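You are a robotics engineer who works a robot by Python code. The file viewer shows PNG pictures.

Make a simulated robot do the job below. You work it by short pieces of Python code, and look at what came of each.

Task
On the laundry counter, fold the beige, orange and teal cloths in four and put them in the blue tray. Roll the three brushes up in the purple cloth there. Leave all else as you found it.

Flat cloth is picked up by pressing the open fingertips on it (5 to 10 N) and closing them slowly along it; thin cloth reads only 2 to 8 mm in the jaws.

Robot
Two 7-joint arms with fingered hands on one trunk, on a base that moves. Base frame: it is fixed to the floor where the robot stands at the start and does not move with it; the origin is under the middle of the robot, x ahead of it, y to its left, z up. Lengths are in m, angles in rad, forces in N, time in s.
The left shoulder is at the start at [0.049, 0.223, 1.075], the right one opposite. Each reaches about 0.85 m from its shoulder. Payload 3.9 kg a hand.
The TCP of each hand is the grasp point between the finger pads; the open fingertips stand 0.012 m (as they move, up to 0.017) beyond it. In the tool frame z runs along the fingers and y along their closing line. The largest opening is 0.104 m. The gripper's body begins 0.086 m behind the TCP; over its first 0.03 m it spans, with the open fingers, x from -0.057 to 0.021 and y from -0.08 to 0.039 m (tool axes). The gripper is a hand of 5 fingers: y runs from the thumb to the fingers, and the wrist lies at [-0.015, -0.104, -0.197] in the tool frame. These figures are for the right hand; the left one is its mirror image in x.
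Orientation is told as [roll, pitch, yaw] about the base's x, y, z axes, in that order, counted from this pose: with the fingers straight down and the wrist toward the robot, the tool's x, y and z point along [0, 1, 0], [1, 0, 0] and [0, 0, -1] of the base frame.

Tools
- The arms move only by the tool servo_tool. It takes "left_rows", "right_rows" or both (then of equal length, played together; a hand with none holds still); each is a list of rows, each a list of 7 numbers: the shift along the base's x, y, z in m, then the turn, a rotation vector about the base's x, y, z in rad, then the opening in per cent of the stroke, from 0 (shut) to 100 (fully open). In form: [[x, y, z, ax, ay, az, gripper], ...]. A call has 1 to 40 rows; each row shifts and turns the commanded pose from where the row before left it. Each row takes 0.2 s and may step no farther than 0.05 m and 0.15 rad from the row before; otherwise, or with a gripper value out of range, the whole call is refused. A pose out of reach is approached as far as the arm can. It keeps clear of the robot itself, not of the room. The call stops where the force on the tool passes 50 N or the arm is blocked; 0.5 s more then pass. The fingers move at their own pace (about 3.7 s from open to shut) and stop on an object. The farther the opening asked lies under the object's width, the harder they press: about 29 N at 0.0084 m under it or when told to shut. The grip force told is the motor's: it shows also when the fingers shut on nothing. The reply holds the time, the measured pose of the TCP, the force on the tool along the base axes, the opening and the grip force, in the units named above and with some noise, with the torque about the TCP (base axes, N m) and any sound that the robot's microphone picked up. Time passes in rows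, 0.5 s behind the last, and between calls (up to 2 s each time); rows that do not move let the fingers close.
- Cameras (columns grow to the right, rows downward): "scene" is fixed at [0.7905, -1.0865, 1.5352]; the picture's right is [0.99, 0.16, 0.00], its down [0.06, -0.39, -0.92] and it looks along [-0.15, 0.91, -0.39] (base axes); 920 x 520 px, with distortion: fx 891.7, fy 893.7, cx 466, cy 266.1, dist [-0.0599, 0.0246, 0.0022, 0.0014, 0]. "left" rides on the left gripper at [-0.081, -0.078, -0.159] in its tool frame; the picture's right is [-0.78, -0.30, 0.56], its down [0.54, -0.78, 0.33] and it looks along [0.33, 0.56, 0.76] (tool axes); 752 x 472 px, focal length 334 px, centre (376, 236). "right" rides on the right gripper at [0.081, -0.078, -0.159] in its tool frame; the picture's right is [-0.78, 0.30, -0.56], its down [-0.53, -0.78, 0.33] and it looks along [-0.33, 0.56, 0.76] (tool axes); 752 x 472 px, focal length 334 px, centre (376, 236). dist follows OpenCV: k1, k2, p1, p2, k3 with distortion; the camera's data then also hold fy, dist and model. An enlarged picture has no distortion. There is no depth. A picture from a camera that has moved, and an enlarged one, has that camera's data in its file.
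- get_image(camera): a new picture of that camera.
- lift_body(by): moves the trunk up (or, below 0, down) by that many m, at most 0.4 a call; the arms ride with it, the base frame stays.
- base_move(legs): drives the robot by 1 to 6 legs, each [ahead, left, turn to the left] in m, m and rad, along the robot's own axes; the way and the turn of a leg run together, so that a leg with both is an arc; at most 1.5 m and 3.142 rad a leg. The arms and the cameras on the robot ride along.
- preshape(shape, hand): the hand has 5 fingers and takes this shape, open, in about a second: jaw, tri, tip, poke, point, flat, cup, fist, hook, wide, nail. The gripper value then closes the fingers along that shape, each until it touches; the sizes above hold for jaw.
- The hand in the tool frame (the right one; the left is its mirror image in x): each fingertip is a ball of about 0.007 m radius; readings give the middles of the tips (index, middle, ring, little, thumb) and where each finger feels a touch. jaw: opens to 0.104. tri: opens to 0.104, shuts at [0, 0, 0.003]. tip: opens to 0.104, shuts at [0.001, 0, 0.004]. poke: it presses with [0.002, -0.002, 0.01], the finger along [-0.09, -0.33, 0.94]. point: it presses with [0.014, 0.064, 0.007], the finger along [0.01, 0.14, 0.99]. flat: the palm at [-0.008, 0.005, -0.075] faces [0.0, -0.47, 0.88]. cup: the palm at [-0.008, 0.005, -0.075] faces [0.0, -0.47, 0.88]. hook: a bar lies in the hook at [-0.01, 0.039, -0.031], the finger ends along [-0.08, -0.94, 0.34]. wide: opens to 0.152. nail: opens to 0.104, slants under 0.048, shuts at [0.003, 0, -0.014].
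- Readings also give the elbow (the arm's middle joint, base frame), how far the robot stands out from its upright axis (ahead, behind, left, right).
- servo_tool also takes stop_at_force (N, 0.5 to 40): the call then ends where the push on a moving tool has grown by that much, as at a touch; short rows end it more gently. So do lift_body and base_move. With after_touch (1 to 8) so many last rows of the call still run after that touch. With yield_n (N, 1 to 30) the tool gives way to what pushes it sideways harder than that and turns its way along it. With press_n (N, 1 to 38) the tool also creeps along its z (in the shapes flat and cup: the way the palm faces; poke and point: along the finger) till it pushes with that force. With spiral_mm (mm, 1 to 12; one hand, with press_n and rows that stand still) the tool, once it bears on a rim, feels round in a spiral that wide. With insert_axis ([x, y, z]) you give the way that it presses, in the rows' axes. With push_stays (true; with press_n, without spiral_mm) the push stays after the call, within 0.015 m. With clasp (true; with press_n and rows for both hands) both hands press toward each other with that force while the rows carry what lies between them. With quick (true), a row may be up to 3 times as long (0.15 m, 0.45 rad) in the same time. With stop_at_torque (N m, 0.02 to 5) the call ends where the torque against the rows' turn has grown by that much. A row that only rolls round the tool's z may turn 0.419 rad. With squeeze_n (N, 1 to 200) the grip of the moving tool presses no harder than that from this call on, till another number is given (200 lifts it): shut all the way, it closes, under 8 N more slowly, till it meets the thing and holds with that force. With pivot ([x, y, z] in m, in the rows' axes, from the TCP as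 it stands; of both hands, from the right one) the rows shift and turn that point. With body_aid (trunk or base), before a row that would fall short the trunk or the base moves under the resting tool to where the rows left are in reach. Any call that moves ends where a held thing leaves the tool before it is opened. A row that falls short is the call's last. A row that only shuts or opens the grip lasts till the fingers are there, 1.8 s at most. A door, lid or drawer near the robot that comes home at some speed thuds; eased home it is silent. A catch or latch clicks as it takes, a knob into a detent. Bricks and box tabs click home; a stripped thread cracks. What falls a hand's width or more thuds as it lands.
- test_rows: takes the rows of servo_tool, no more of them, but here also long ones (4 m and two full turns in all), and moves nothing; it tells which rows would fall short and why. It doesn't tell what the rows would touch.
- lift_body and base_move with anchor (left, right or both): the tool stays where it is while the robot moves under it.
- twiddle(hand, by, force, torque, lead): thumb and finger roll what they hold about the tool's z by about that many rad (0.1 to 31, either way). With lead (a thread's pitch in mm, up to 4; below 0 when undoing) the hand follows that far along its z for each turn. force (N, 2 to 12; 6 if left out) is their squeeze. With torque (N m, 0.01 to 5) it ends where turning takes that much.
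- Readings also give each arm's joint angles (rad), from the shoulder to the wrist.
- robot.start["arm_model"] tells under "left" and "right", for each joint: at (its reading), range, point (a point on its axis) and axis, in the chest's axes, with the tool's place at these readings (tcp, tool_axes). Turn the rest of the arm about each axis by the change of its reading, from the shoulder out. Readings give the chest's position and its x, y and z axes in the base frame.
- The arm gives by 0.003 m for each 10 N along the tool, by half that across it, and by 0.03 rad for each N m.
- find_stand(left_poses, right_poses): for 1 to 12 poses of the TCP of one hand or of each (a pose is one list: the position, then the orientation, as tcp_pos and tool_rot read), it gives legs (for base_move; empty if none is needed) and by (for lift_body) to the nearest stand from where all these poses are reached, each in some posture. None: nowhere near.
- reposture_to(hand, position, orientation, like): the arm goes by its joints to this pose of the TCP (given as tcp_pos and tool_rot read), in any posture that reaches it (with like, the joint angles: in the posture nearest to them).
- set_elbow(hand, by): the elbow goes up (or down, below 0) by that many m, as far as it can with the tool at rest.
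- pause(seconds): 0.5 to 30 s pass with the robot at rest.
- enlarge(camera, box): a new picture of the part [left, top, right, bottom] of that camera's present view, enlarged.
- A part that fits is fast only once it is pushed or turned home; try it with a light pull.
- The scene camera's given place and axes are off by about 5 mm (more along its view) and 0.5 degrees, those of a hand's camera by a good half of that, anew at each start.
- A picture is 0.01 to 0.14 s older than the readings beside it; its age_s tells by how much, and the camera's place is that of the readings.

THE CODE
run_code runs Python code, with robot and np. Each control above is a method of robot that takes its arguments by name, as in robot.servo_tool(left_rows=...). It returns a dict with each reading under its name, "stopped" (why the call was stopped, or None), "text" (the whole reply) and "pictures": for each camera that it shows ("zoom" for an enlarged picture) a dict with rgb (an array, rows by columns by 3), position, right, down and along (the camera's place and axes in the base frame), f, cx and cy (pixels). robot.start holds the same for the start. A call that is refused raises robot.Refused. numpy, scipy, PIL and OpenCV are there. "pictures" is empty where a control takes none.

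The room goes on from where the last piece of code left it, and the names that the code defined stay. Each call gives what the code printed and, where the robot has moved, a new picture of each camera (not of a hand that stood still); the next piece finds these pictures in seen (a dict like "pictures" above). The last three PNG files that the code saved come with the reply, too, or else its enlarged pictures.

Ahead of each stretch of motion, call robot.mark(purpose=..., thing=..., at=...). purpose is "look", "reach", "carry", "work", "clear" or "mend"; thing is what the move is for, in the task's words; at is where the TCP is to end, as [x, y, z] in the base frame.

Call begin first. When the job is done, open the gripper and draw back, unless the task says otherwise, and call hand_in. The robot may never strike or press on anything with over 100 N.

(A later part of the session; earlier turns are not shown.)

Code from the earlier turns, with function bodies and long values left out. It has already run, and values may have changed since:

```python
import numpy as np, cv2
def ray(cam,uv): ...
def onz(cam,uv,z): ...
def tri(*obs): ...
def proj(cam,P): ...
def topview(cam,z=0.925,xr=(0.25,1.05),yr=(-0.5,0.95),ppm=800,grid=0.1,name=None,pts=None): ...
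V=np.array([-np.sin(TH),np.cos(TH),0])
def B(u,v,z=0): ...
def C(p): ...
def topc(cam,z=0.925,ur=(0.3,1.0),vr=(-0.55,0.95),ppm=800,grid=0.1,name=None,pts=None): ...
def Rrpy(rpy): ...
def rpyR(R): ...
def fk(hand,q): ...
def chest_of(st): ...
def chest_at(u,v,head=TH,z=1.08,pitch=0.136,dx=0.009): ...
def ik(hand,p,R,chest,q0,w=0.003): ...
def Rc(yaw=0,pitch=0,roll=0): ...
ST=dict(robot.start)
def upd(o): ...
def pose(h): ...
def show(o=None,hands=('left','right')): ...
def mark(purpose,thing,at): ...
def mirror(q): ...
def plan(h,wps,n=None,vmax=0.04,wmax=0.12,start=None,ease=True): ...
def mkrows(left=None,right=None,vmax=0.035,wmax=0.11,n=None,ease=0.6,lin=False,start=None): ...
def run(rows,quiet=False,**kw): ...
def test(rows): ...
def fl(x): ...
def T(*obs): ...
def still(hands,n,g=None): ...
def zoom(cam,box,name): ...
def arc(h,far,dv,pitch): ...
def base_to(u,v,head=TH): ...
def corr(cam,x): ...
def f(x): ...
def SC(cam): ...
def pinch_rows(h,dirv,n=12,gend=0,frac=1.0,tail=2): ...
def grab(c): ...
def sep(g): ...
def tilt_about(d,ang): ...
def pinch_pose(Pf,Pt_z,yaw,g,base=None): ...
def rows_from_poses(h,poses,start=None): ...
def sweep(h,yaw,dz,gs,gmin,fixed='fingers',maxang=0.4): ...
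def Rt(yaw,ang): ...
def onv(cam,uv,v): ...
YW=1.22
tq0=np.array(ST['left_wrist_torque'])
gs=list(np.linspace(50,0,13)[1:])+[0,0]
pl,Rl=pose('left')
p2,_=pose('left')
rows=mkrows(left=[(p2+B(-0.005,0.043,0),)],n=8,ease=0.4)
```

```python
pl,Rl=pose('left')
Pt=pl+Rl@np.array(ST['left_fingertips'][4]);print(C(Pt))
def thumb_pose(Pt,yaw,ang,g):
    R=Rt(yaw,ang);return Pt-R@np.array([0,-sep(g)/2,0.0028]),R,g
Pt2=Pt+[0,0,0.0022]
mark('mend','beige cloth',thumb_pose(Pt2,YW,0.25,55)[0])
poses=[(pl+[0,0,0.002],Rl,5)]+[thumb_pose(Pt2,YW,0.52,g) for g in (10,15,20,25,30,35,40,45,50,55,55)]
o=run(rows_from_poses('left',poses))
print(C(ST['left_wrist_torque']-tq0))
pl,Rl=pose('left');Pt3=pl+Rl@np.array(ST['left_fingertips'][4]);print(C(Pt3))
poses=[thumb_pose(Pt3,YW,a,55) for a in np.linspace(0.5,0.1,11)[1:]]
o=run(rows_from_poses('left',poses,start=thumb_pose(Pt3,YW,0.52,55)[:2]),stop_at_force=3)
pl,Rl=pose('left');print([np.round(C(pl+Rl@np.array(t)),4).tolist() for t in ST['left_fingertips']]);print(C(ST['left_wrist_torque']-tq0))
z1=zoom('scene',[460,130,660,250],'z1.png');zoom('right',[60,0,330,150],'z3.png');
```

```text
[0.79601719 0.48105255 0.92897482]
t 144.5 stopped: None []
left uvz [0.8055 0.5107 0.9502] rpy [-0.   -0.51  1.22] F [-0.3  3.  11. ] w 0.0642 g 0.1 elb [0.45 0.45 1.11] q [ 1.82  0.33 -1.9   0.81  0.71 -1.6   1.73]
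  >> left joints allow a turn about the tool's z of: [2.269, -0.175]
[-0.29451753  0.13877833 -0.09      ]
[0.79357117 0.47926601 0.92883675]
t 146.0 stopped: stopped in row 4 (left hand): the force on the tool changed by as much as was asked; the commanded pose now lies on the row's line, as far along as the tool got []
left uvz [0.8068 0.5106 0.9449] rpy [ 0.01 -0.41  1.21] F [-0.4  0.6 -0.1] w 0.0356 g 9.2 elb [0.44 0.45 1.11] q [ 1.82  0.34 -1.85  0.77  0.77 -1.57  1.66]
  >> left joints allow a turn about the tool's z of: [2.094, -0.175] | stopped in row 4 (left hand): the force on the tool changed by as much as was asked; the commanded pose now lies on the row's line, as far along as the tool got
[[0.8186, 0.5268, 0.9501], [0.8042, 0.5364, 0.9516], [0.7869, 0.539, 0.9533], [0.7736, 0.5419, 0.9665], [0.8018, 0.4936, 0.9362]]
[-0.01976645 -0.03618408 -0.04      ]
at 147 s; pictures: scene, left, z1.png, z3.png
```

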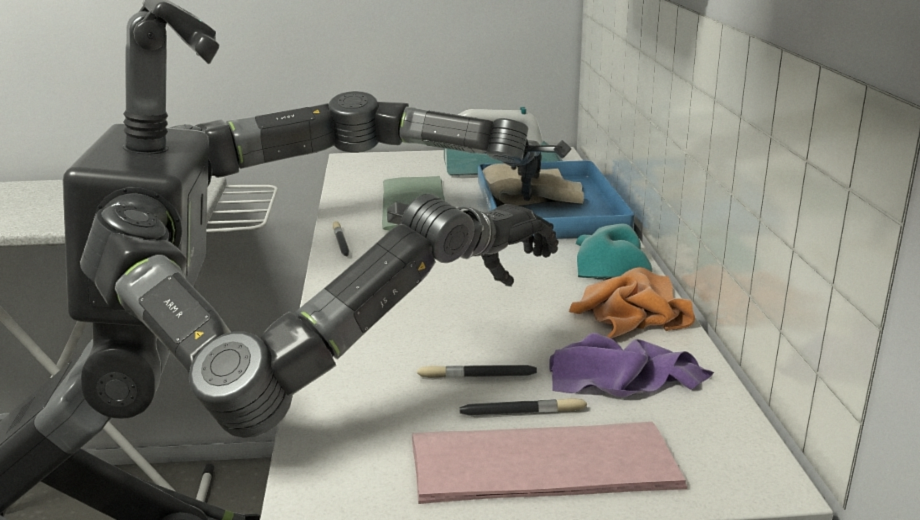

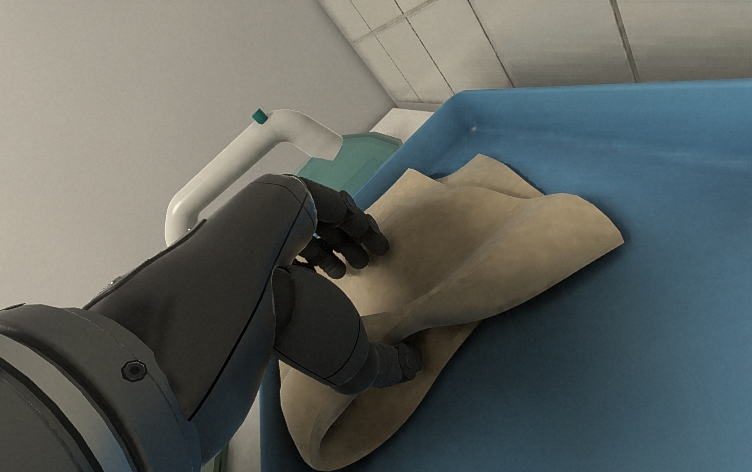

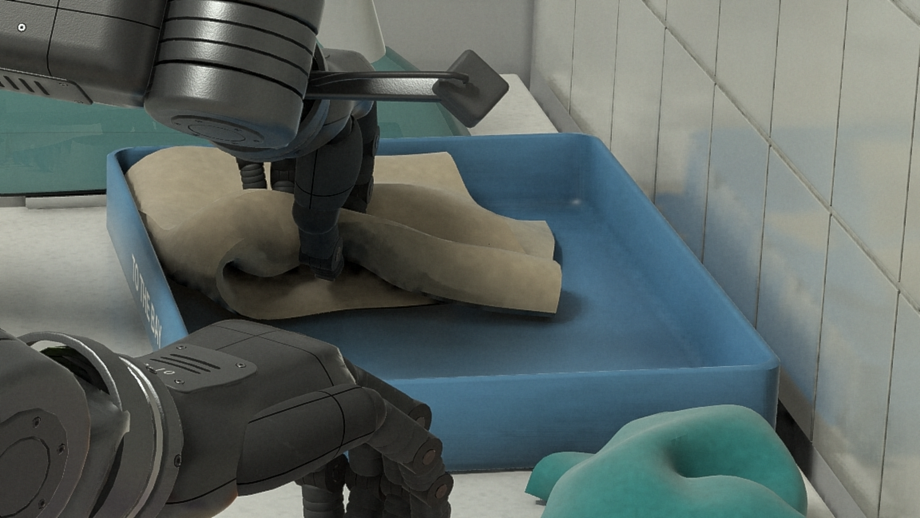

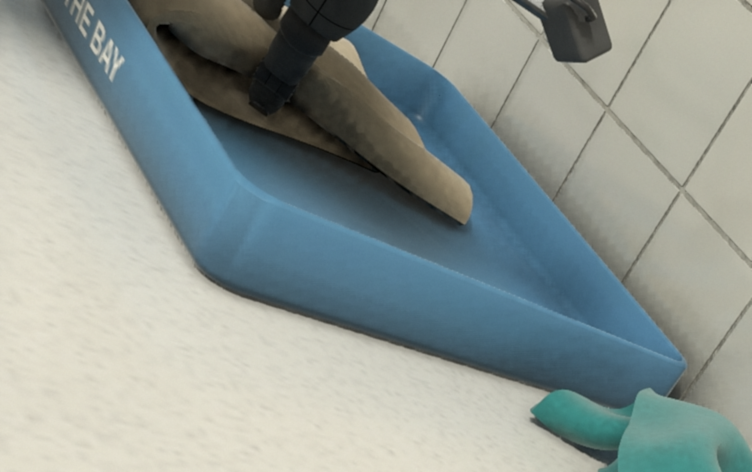

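```python
o=upd(robot.pause(seconds=0.5));show(o,['left'])
pl,Rl=pose('left');print([np.round(C(pl+Rl@np.array(t)),4).tolist() for t in ST['left_fingertips']]);print(C(ST['left_wrist_torque']-tq0))
zoom('left',[230,130,650,472],'z2.png');
```

```text
t 147.3 stopped: None []
left uvz [0.8069 0.5115 0.9464] rpy [ 0.01 -0.41  1.21] F [0.2 2.2 2.5] w 0.0564 g 0.1 elb [0.44 0.45 1.11] q [ 1.83  0.34 -1.84  0.77  0.77 -1.57  1.66]
[[0.824, 0.541, 0.9563], [0.8089, 0.5476, 0.9565], [0.7924, 0.553, 0.9606], [0.7778, 0.5546, 0.9725], [0.7953, 0.4806, 0.9298]]
[-0.06562716 -0.01389517 -0.06      ]
at 147 s; pictures: scene, z2.png
```

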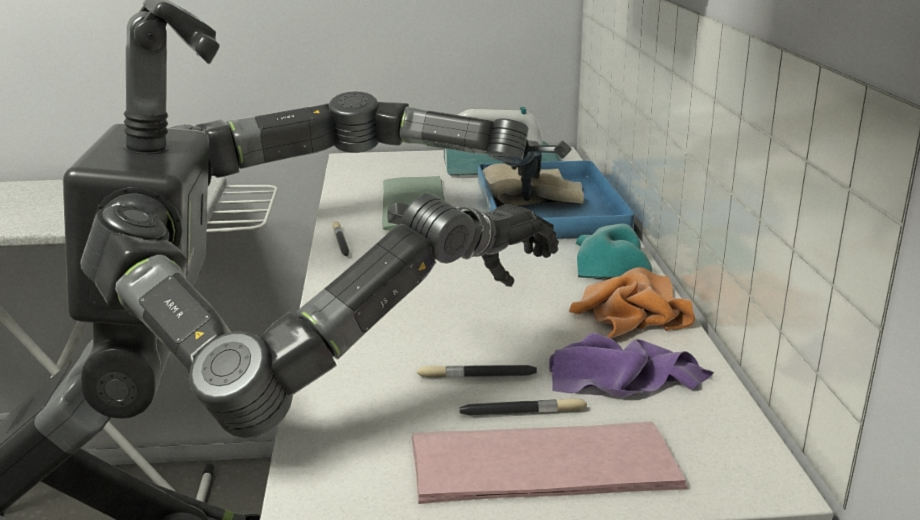

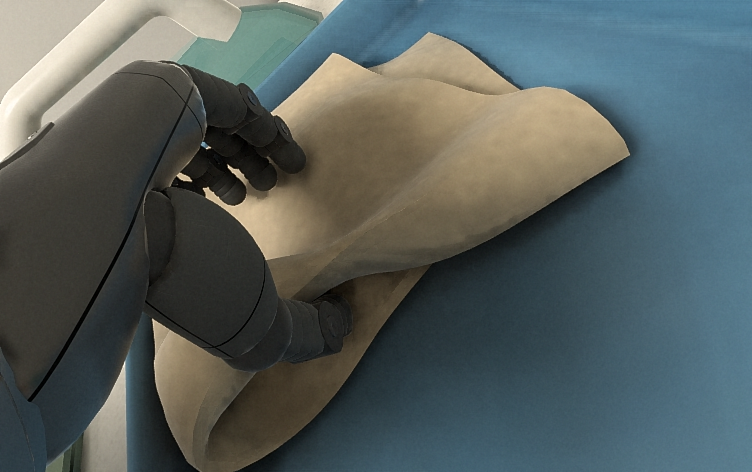

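```python
Pt3=pl+Rl@np.array(ST['left_fingertips'][4])+[0,0,-0.0006]
def tips(h):
    p,R=pose(h);return np.round([C(p+R@np.array(t)) for t in ST[h+'_fingertips']],4)
ang=0.41
for k in range(4):
    a2=ang-0.075
    o=run(rows_from_poses('left',[thumb_pose(Pt3,YW,a,55) for a in (ang-0.037,a2)],start=thumb_pose(Pt3,YW,ang,55)[:2] if k else None),quiet=True)
    ang=a2;tq=C(ST['left_wrist_torque']-tq0);F=C(ST['left_force']);print(ang,F,tq,tips('left')[[0,4]])
    if tq[0]>0.03 and F[2]>5: break
```

```text
0.33499999999999996 [-0.27377165  1.72483306  4.4       ] [-0.09676633  0.02522454 -0.04      ] [[0.8237 0.5418 0.9518]
 [0.7956 0.4795 0.9293]]
0.25999999999999995 [-0.24854711  1.82159939  4.8       ] [-0.10644296  0.02774699 -0.04      ] [[0.8241 0.543  0.9465]
 [0.7953 0.4798 0.9287]]
0.18499999999999994 [0.28160178 1.47671948 4.7       ] [-0.06814961 -0.02357181 -0.05      ] [[0.8242 0.5441 0.941 ]
 [0.7949 0.4796 0.9294]]
0.10999999999999995 [-0.47556798  0.95070242  5.3       ] [ 0.10896542 -0.01807036  0.03      ] [[0.8252 0.5461 0.9387]
 [0.7951 0.4786 0.9305]]
at 151 s; pictures: scene, left
```

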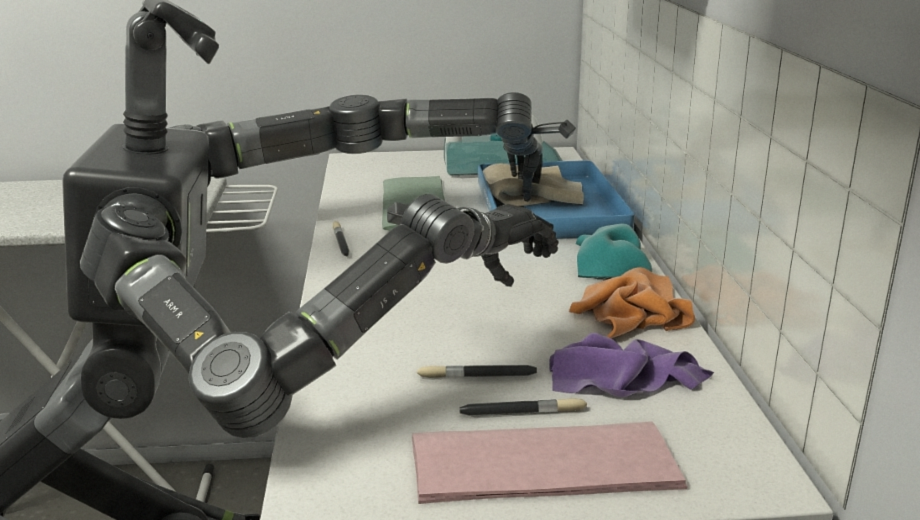

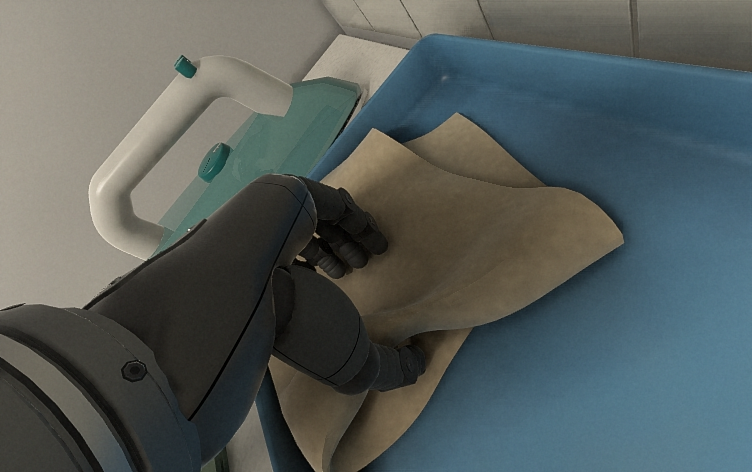

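```python
Pt4=Pt3+[0,0,-0.0012]
o=run(rows_from_poses('left',[thumb_pose(Pt4,YW,0.145,55)],start=thumb_pose(Pt3,YW,ang,55)[:2]),quiet=True)
print(C(ST['left_force']),C(ST['left_wrist_torque']-tq0),tips('left')[[0,4]])
gs=list(np.linspace(55,0,13)[1:])+[0,0]
rows=sweep('left',YW,0.0098,gs,22,maxang=0.32)
mark('mend','beige cloth',pose('left')[0]+0.018*V)
o=run(rows,press_n=8,squeeze_n=16)
print(tips('left'),C(ST['left_wrist_torque']-tq0))
z1=zoom('scene',[460,130,660,250],'z1.png');zoom('right',[60,0,330,150],'z3.png');zoom('left',[260,150,560,400],'z2.png');
```

```text
[-1.74179393  0.45404174  6.1       ] [-0.00756736 -0.0290299   0.        ] [[0.8258 0.5441 0.9382]
 [0.7952 0.4786 0.9303]]
t 154.8 stopped: None []
left uvz [0.8136 0.5284 0.9354] rpy [-0.   -0.3   1.22] F [-0.4 -1.2  8.2] w 0.0168 g 16.0 elb [0.45 0.45 1.1 ] q [ 1.79  0.33 -1.76  0.61  0.81 -1.49  1.55]
  >> left_mean force: [-0.03, -1.27, 7.81] | right_mean force: [-0.37, 0.24, -0.02] | left joints allow a turn about the tool's z of: [1.92, -0.175]
[[0.8238 0.5408 0.9366]
 [0.8088 0.5465 0.9378]
 [0.7919 0.5512 0.9383]
 [0.7764 0.551  0.9508]
 [0.8127 0.5219 0.9324]] [ 0.04796998 -0.05384126 -0.1       ]
at 155 s; pictures: scene, left, z1.png, z3.png, z2.png
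```

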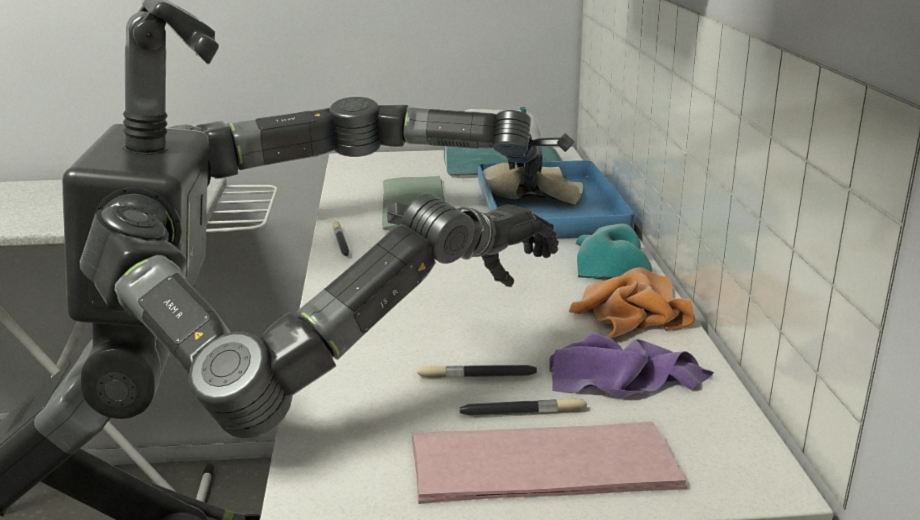

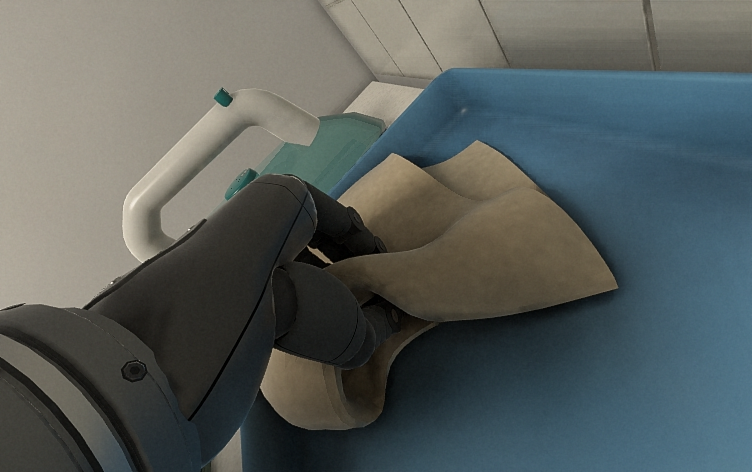

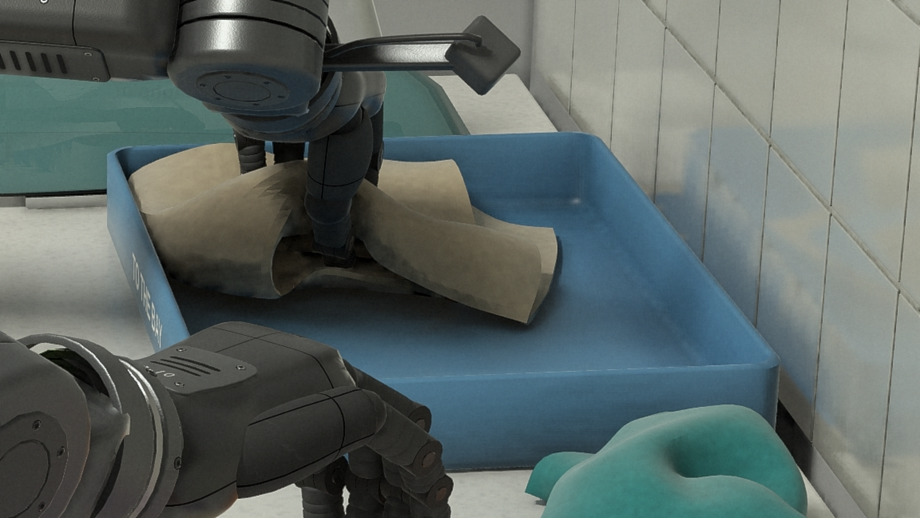

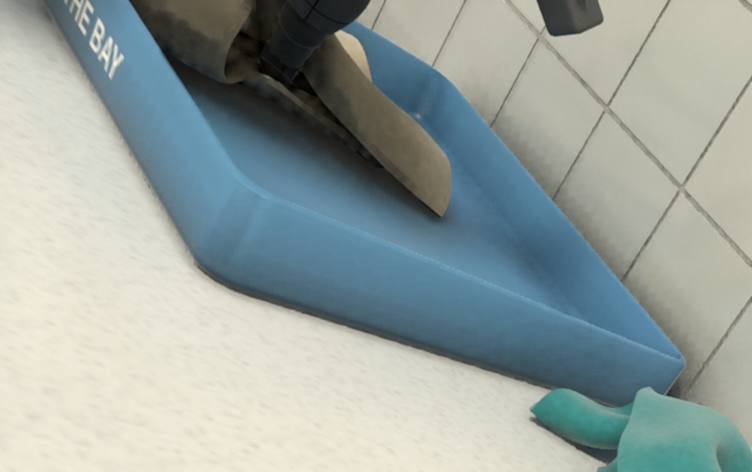

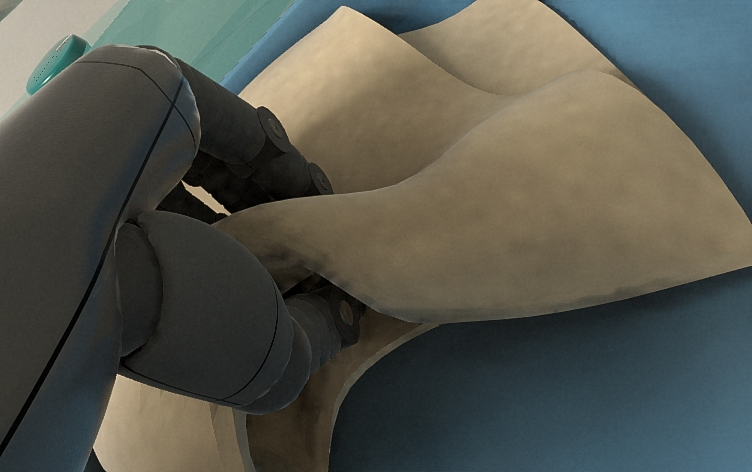

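```python
pl,Rl=pose('left')
mark('mend','beige cloth',pl+B(0.0,-0.06,0.028))
o=run(mkrows(left=[(pl+B(0,-0.008,0.018),),(pl+B(0.002,-0.06,0.028),Rt(1.35,0.3))],vmax=0.015))
z1=zoom('scene',[460,130,660,250],'z1.png');zoom('right',[60,0,330,150],'z3.png');zoom('left',[230,130,650,472],'z2.png');
```

```text
t 157.1 stopped: None []
left uvz [0.8141 0.4805 0.9578] rpy [ 0.01 -0.3   1.33] F [-0.5  0.4 -0.1] w 0.0116 g 16.0 elb [0.46 0.34 1.1 ] q [ 1.78 -0.02 -1.74  0.06  0.82 -1.48  1.42]
  >> left hand out of reach, approached as far as the arm can: row 6 (row 6: joint 4 at its end (1 is at the shoulder); short by 0.011 m and 0.017 rad) | left joints allow a turn about the tool's z of: [0.0, 0.0]
at 157 s; pictures: scene, left, z1.png, z3.png, z2.png
```

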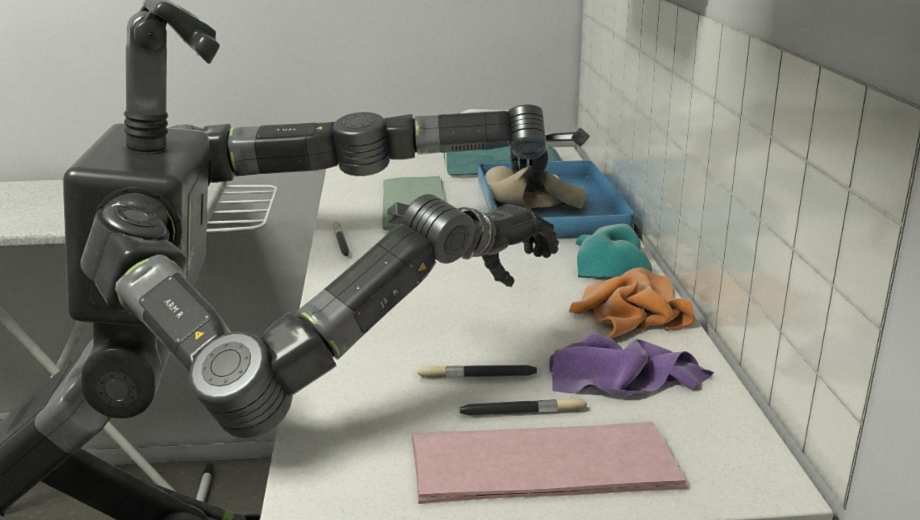

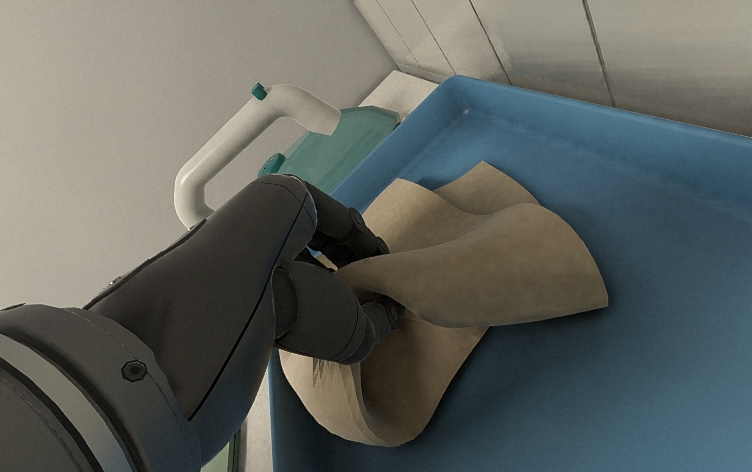

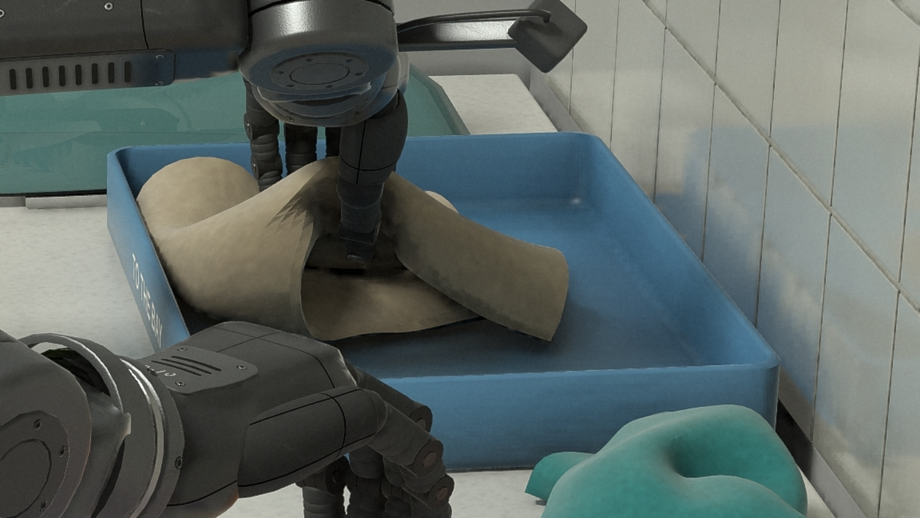

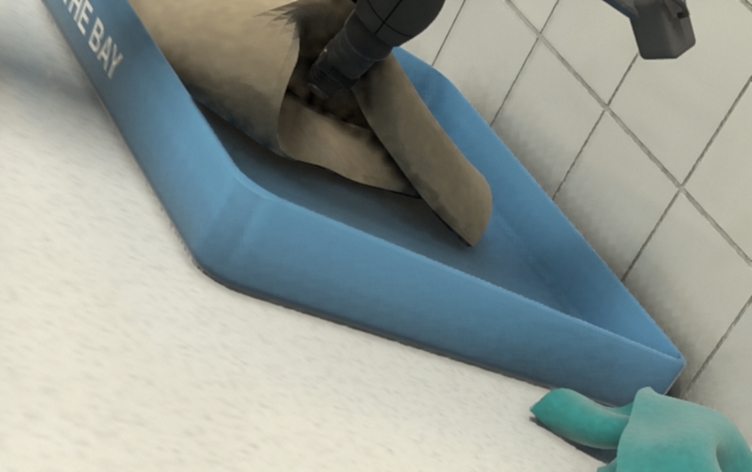

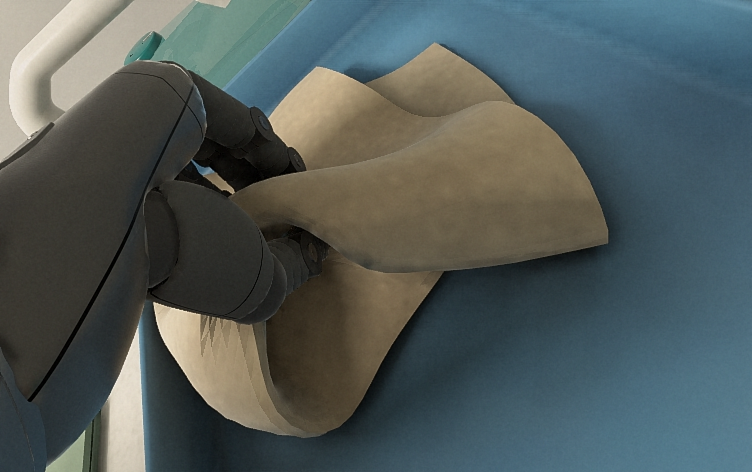

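```python
pl,Rl=pose('left')
pE=B(0.60,0.16,1.26)
rows=mkrows(left=[(pl+B(-0.01,0.0,0.06),Rt(1.15,0.35)),(B(0.76,0.46,1.19),Rt(0.6,0.6)),(B(0.68,0.33,1.26),Rt(0.0,0.7)),(pE,Rt(-0.5,0.7))],
            right=[(B(0.68,-0.08,1.025),None,45),(B(0.64,-0.11,1.04),),(B(0.60,-0.14,1.055),),(B(0.58,-0.15,1.07),Rt(0.9,0.8),45)],vmax=0.035)
test(rows)
mark('mend','beige cloth',pE)
o=run(rows)
z1=zoom('scene',[330,20,630,300],'z1.png')
```

```text
21 rows: every row is in reach
left fingertips at the last pose, as now bent (base frame): [[0.55, 0.297, 1.266], [0.553, 0.314, 1.265], [0.553, 0.332, 1.265], [0.55, 0.347, 1.276], [0.534, 0.306, 1.254]]
right fingertips at the last pose, as now bent (base frame): [[0.603, 0.027, 1.089], [0.618, 0.02, 1.089], [0.632, 0.011, 1.093], [0.644, -0.002, 1.103], [0.591, -0.015, 1.046]]
t 162.6 stopped: None []
left uvz [0.5967 0.1602 1.2594] rpy [ 0.  -0.7 -0.5] F [-0.5  0.9 -0.1] w 0.0112 g 15.6 elb [0.35 0.55 1.23] q [ 2.29  0.66 -1.36  1.88  1.16 -1.04  1.  ]
right uvz [ 0.5805 -0.1493  1.0701] rpy [-0.01 -0.8   0.9 ] F [-0.1  0.4  0.1] w 0.047 g 0.0 elb [ 0.18 -0.41  1.05] q [ 0.77  1.44 -0.36  1.87  2.48 -0.68 -0.89]
  >> left joints allow a turn about the tool's z of: [3.142, -2.618] | right joints allow a turn about the tool's z of: [0.349, -2.618]
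at 163 s; pictures: scene, right, left, z1.png
```

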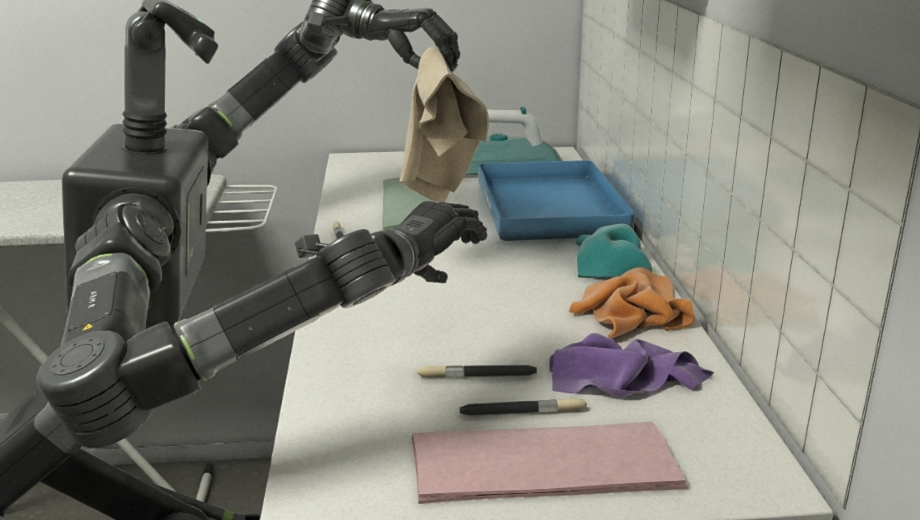

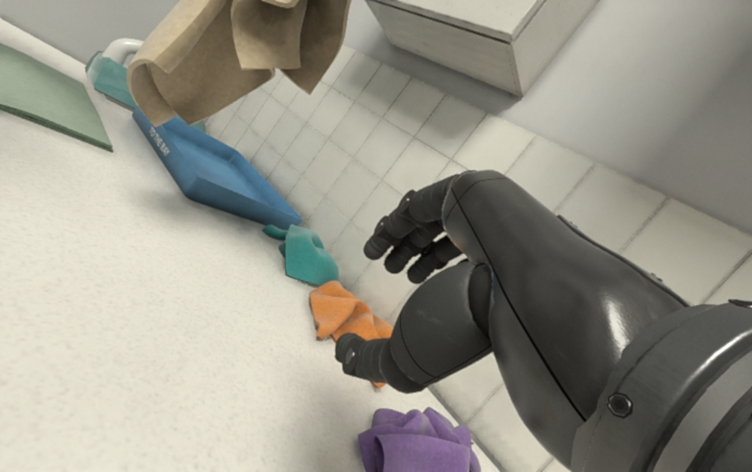

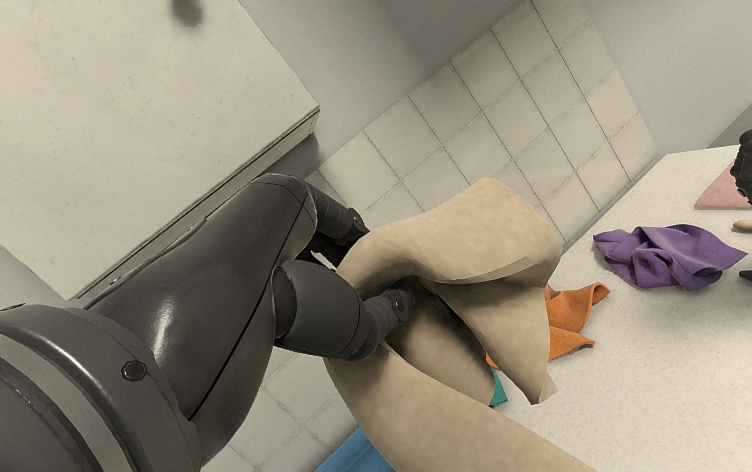

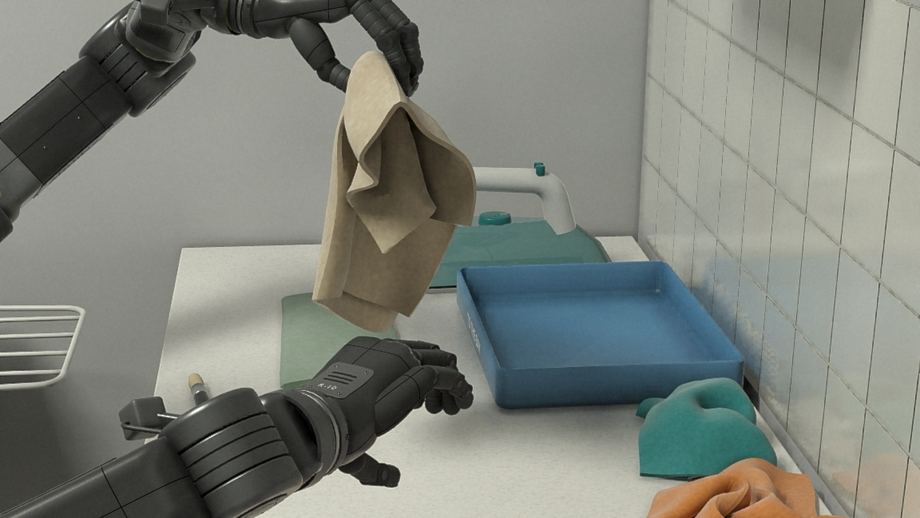

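```python
S6=dict(seen)
print('cab front low corner',T((S6['left'],(320,107)),(S6['right'],(511,42))))
print('cab back low corner',T((S6['left'],(313,133)),(S6['right'],(520,97))))
z1=zoom('scene',[370,40,520,210],'z1.png');z3=zoom('right',[110,0,380,140],'z3.png');z2=zoom('left',[300,150,640,472],'z2.png');z1c=SC(z1)
```

```text
cab front low corner (array([0.8447, 0.0548, 1.399 ]), [0.0011, 0.0011])
cab back low corner (array([0.9759, 0.0559, 1.3956]), [0.0011, 0.0011])
at 166 s; pictures: z1.png, z3.png, z2.png
```

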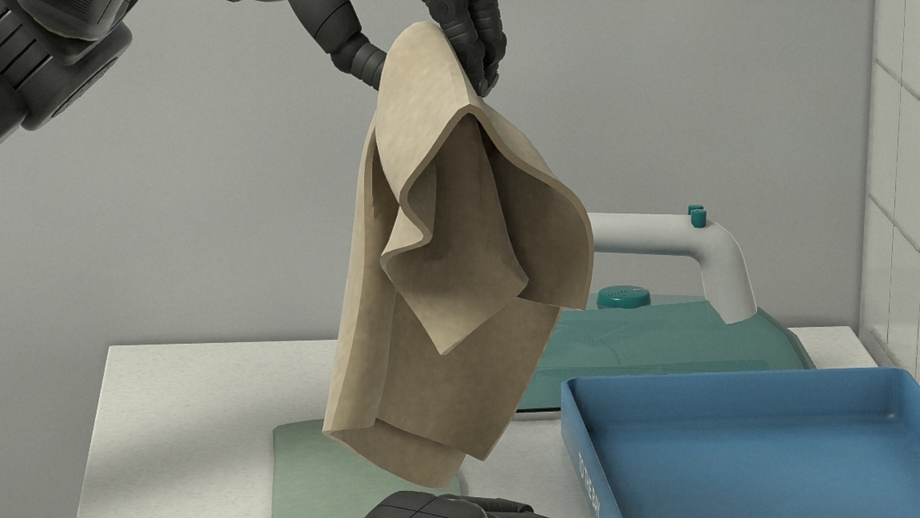

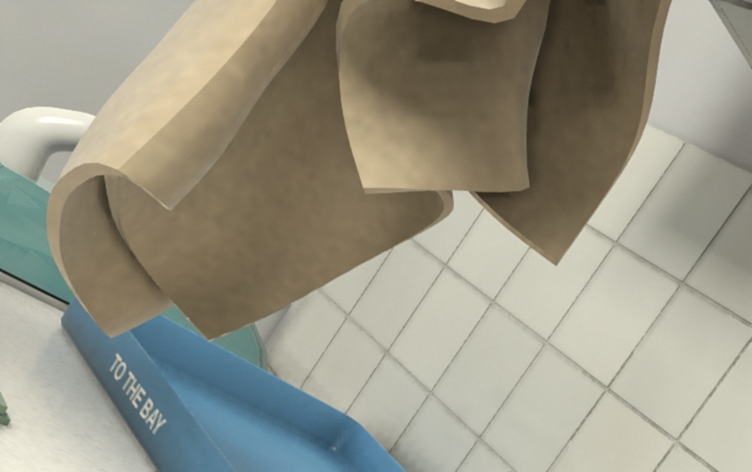

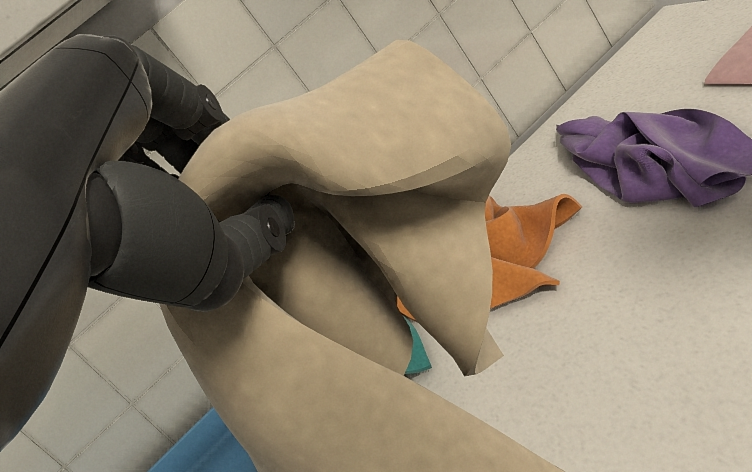

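```python
for nm,a,b in (('P1 closed',(323,432),(170,208)),('P2',(447,487),(110,337)),('P3',(485,460),(212,340)),('flap outer',(587,308),(556,263)),('flap inner',(445,353),(363,190)),('kink',(528,285),(528,188)),('edge up',(558,310),(450,205))):
    print(nm,T((z1c,a),(z3,b)))
```

```text
P1 closed (array([0.5224, 0.0795, 1.0973]), [0.0041, 0.0041])
P2 (array([0.5956, 0.2527, 1.0101]), [0.0023, 0.0023])
P3 (array([0.6145, 0.2144, 1.0387]), [0.002, 0.002])
flap outer (array([0.6579, 0.1057, 1.1556]), [0.0014, 0.0014])
flap inner (array([0.585 , 0.1161, 1.1308]), [0.0013, 0.0013])
kink (array([0.627 , 0.1022, 1.1693]), [0.0011, 0.0011])
edge up (array([0.6456, 0.1624, 1.1445]), [0.0078, 0.0078])
at 166 s; pictures: none, as the robot has not moved
```

```python
def Rax(z,y):
    "tool rotation from the finger direction z and the closing direction y, both in counter axes"
    z=B(*z);z/=np.linalg.norm(z);y=B(*y);y-=z*(y@z);y/=np.linalg.norm(y)
    return np.stack([np.cross(y,z),y,z],1)
for nm,a,b in (('e1',(330,440),(110,168)),('c1',(345,320),(265,60)),('c2',(338,365),(228,122))):
    print(nm,T((z1c,a),(z3,b)))
Rg=Rax((0.15,1,0.0),(-1,0,0.25))
Rm=Rax((0.1,1,-0.1),(0,0,-1))
Rn=Rax((0,0.6,-0.8),(1,0,0))
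P1=B(0.522,0.080,1.097)
pg=P1+B(0.002,0.018,0.012)
ch=chest_of(ST);q=ST['right_joint angles']
for p,R in ((B(0.55,-0.08,1.10),Rm),(pg-0.06*Rg[:,2],Rg),(pg,Rg),(B(0.55,0.05,1.25),Rm),(B(0.56,0.05,1.33),Rn)):
    q,e,el=ik('right',p,R,ch,q);print(np.round(q,2),round(e,4),np.round(C(el),2))
rows=mkrows(right=[(B(0.55,-0.08,1.10),Rm,40),(pg-0.06*Rg[:,2],Rg,45),(pg,Rg),(B(0.55,0.05,1.25),Rm),(B(0.56,0.05,1.33),Rn)])
test(rows);
```

```text
e1 (array([0.5225, 0.1146, 1.0879]), [0.0037, 0.0037])
c1 (array([0.5367, 0.1158, 1.1465]), [0.0033, 0.0033])
c2 (array([0.5323, 0.104 , 1.1255]), [0.004, 0.004])
[-0.31  2.12  0.53  1.7   2.83 -1.19  1.88] 0.0002 [ 0.23 -0.36  1.23]
[-1.12  2.19  1.41  1.61  2.83 -1.47  2.97] 0.1706 [ 0.33 -0.34  1.14]
[-1.12  2.31  1.43  1.62  2.83 -1.32  2.97] 0.1771 [ 0.36 -0.31  1.14]
[-0.79  2.32  1.6   1.51  2.49 -1.39  2.57] 0.0 [ 0.33 -0.31  1.22]
[-0.59  2.5   1.67  1.36  1.98 -1.39  1.15] 0.0001 [ 0.32 -0.26  1.28]
90 rows: right hand would fall short: row 15, 16, 17, 18, 19 (row 15: joint 5, 7 at its end (1 is at the shoulder); short by 0.021 m and 0.279 rad; another posture of the arm reaches the last pose; with body_aid the robot looks for a place from which the rows are in reach)
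right fingertips at the last pose, as now bent (base frame): [[0.556, 0.205, 1.331], [0.559, 0.192, 1.321], [0.564, 0.177, 1.314], [0.571, 0.158, 1.314], [0.498, 0.184, 1.328]]
at 166 s; pictures: scene
```

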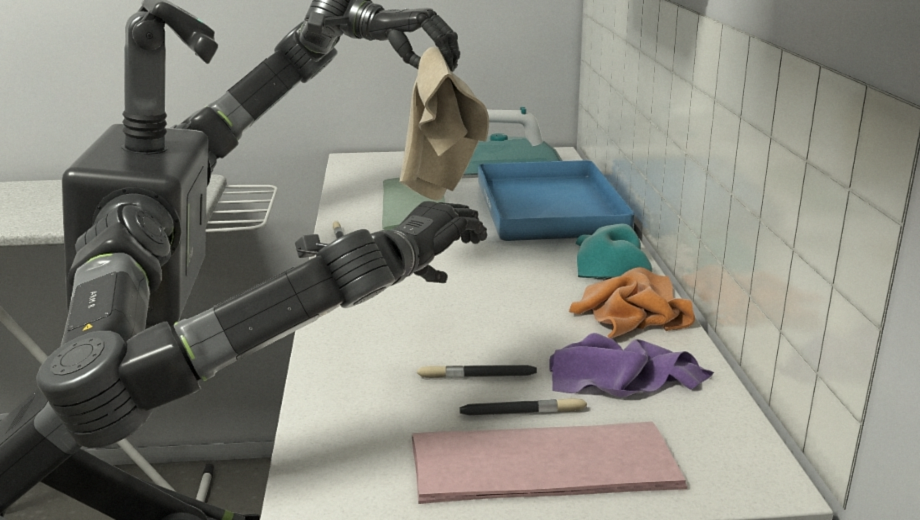

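```python
Rg=Rax((0.05,1,-0.1),(1,0,-0.2))
pg=B(0.524,0.099,1.104)
rows=mkrows(right=[(B(0.535,-0.04,1.10),Rax((0.15,1,-0.25),(1,0,-0.05)),42),(pg-0.05*Rg[:,2],Rg,42)])
test(rows)
mark('reach','beige cloth',pg)
o=run(rows)
z1=zoom('scene',[340,90,520,240],'z1.png')
```

```text
19 rows: every row is in reach
right fingertips at the last pose, as now bent (base frame): [[0.521, 0.19, 1.109], [0.518, 0.188, 1.092], [0.517, 0.182, 1.077], [0.518, 0.168, 1.062], [0.461, 0.177, 1.115]]
t 169.9 stopped: None []
right uvz [0.5206 0.0502 1.1096] rpy [ 1.47  0.19 -0.07] F [0.3 0.7 0.4] w 0.0456 g 0.1 elb [ 0.27 -0.38  1.01] q [ 1.12  1.14 -0.65  2.35  1.26 -0.67  2.04]
  >> right joints allow a turn about the tool's z of: [2.269, -6.283]
at 171 s; pictures: scene, right, z1.png
```

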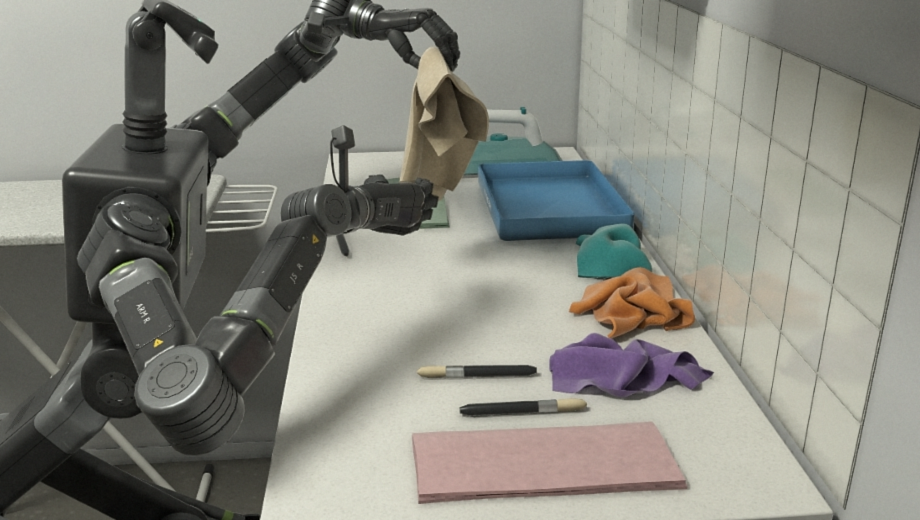

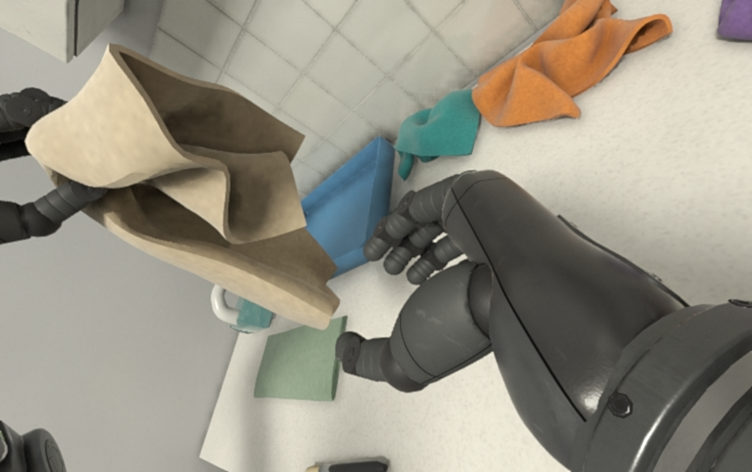

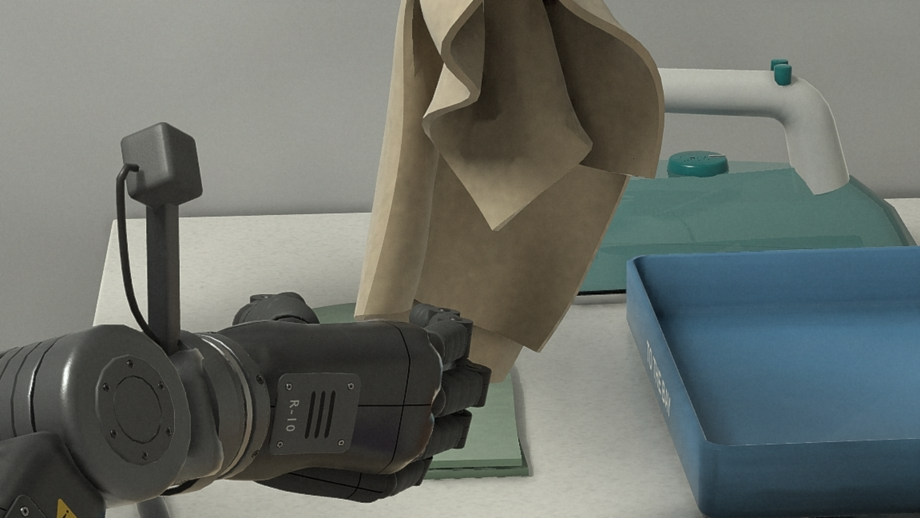

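```python
z3=zoom('right',[240,200,450,400],'z3.png');z1c=SC(z1)
r=seen['right']
for p in ((325,328),(340,302)): print(T((z1c,(355,317)),(r,p)),T((S6['right'],(171.5,62)),(r,p)))
print('flap closed corner',T((SC(S6['scene']),(446.5,75)),(r,(110,45))))
print('flap outer',T((z1c,(657,176)),(r,(305,137))))
print('flap inner',T((z1c,(494,230)),(r,(305,226))),T((z1c,(592,152)),(r,(287,152))))
print(proj(z3,B(0.524,0.099,1.104)),proj(z3,B(0.522,0.08,1.097)))
```

```text
(array([0.5228, 0.1414, 1.0826]), [0.0022, 0.0022]) (array([0.5224, 0.108 , 1.1011]), [0.0082, 0.0082])
(array([0.523 , 0.084 , 1.1045]), [0.0056, 0.0056]) (array([0.5296, 0.0984, 1.1011]), [0.0019, 0.0019])
flap closed corner (array([0.5918, 0.0568, 1.2695]), [0.0008, 0.0008])
flap outer (array([0.659 , 0.1048, 1.1563]), [0.0013, 0.0013])
flap inner (array([0.5857, 0.1137, 1.1317]), [0.0024, 0.0024]) (array([0.6287, 0.0989, 1.1688]), [0.0003, 0.0003])
[349.95632654 262.76204016] [407.09920131 264.44756298]
at 172 s; pictures: z3.png
```

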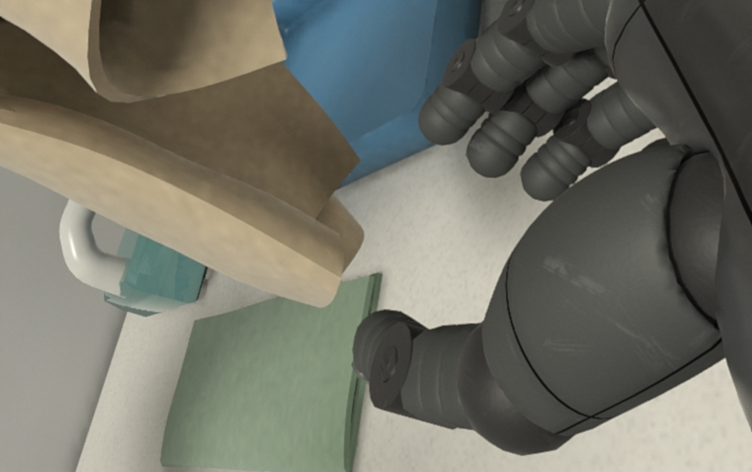

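```python
z1b=SC(zoom('scene',[390,150,450,205],'z1.png'))
z3=zoom('right',[290,260,370,340],'z3.png')
s6=SC(S6['scene'])
def unz(u,v,box,W=920):
    s=(box[2]-box[0])/W;return u,v
# the earlier zoom cameras, asked for again (the scene camera is fixed)
zs=SC(robot.enlarge(camera='scene',box=[370,40,520,210])['pictures']['zoom'])
for a in ((323,432),(376,420)):
    print(a,T((zs,a),(S6['right'],(171.5,62))))
    p=tri((zs,a),(S6['right'],(171.5,62)))[0];print('   in right zoom',proj(z3,p))
```

```text
(323, 432) (array([0.5199, 0.0759, 1.1024]), [0.0003, 0.0003])
   in right zoom [523.52248999 304.13880241]
(376, 420) (array([0.5461, 0.1376, 1.093 ]), [0.0066, 0.0066])
   in right zoom [338.91010704 224.01633464]
at 172 s; pictures: z1.png, z3.png
```

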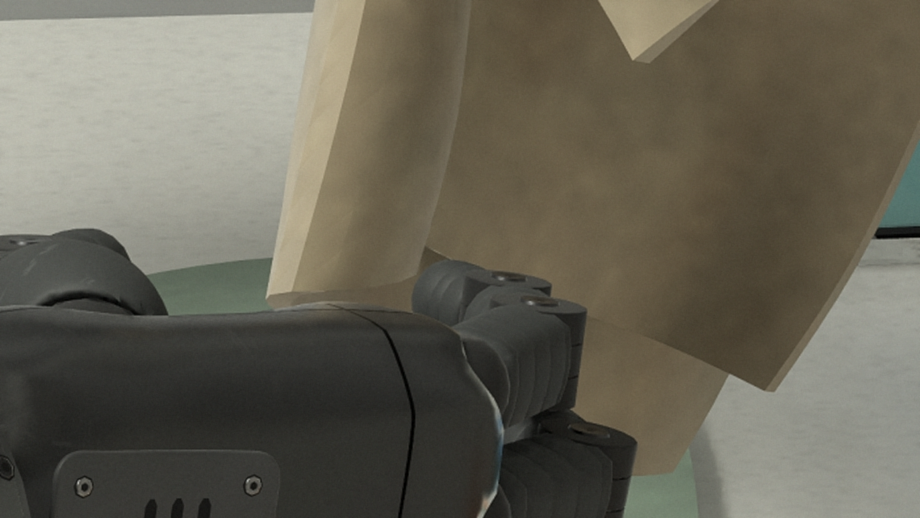

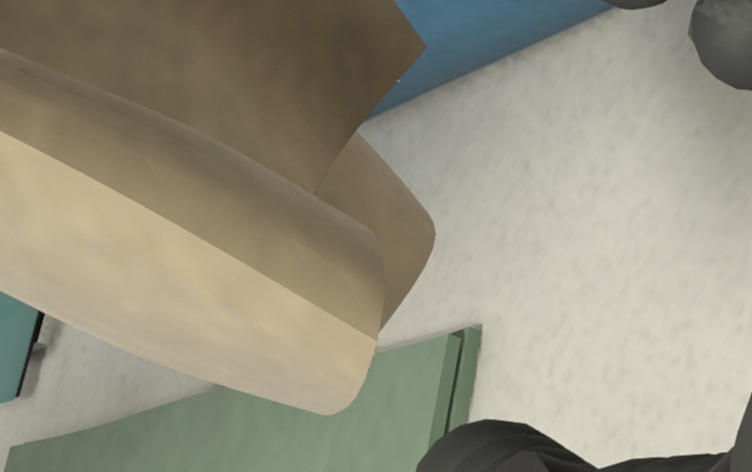

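```python
P1,e=tri((z1b,(272,300)),(z3,(377,340)));print(C(P1),e)
print(T((z1b,(345,20)),(z3,(60,165))),T((z1b,(425,265)),(z3,(378,240))))
```

```text
[0.52412021 0.11971282 1.09074018] [0.0037, 0.0037]
(array([0.5362, 0.1268, 1.136 ]), [0.0018, 0.0018]) (array([0.5484, 0.1428, 1.0845]), [0.0011, 0.0011])
at 172 s; pictures: none, as the robot has not moved
```

```python
Rg=Rax((0.33,0.93,-0.12),(0.92,-0.33,-0.15))
pg=B(0.533,0.137,1.110)
rows=mkrows(right=[(pg-0.035*Rg[:,2],Rg,42),(pg,Rg,42)],vmax=0.025)
rows['right_rows']+=[[0,0,0,0,0,0,g] for g in (34,26,18,10,3,0,0)]
mark('reach','beige cloth',pg)
o=run(rows,squeeze_n=14)
z1=zoom('scene',[340,90,520,240],'z1.png');z3=zoom('right',[230,150,530,400],'z3.png')
```

```text
t 176.7 stopped: None []
right uvz [0.5336 0.1371 1.11  ] rpy [ 1.45  0.15 -0.35] F [0.4 0.7 0.4] w 0.0068 g 14.1 elb [ 0.39 -0.27  0.98] q [ 1.28  0.65 -0.84  2.45  0.53 -1.31  2.55]
  >> left_mean force: [-0.43, 0.66, -0.42] | right_mean force: [0.19, 0.75, 0.31] | right joints allow a turn about the tool's z of: [1.047, -6.283]
at 177 s; pictures: scene, right, z1.png, z3.png
```

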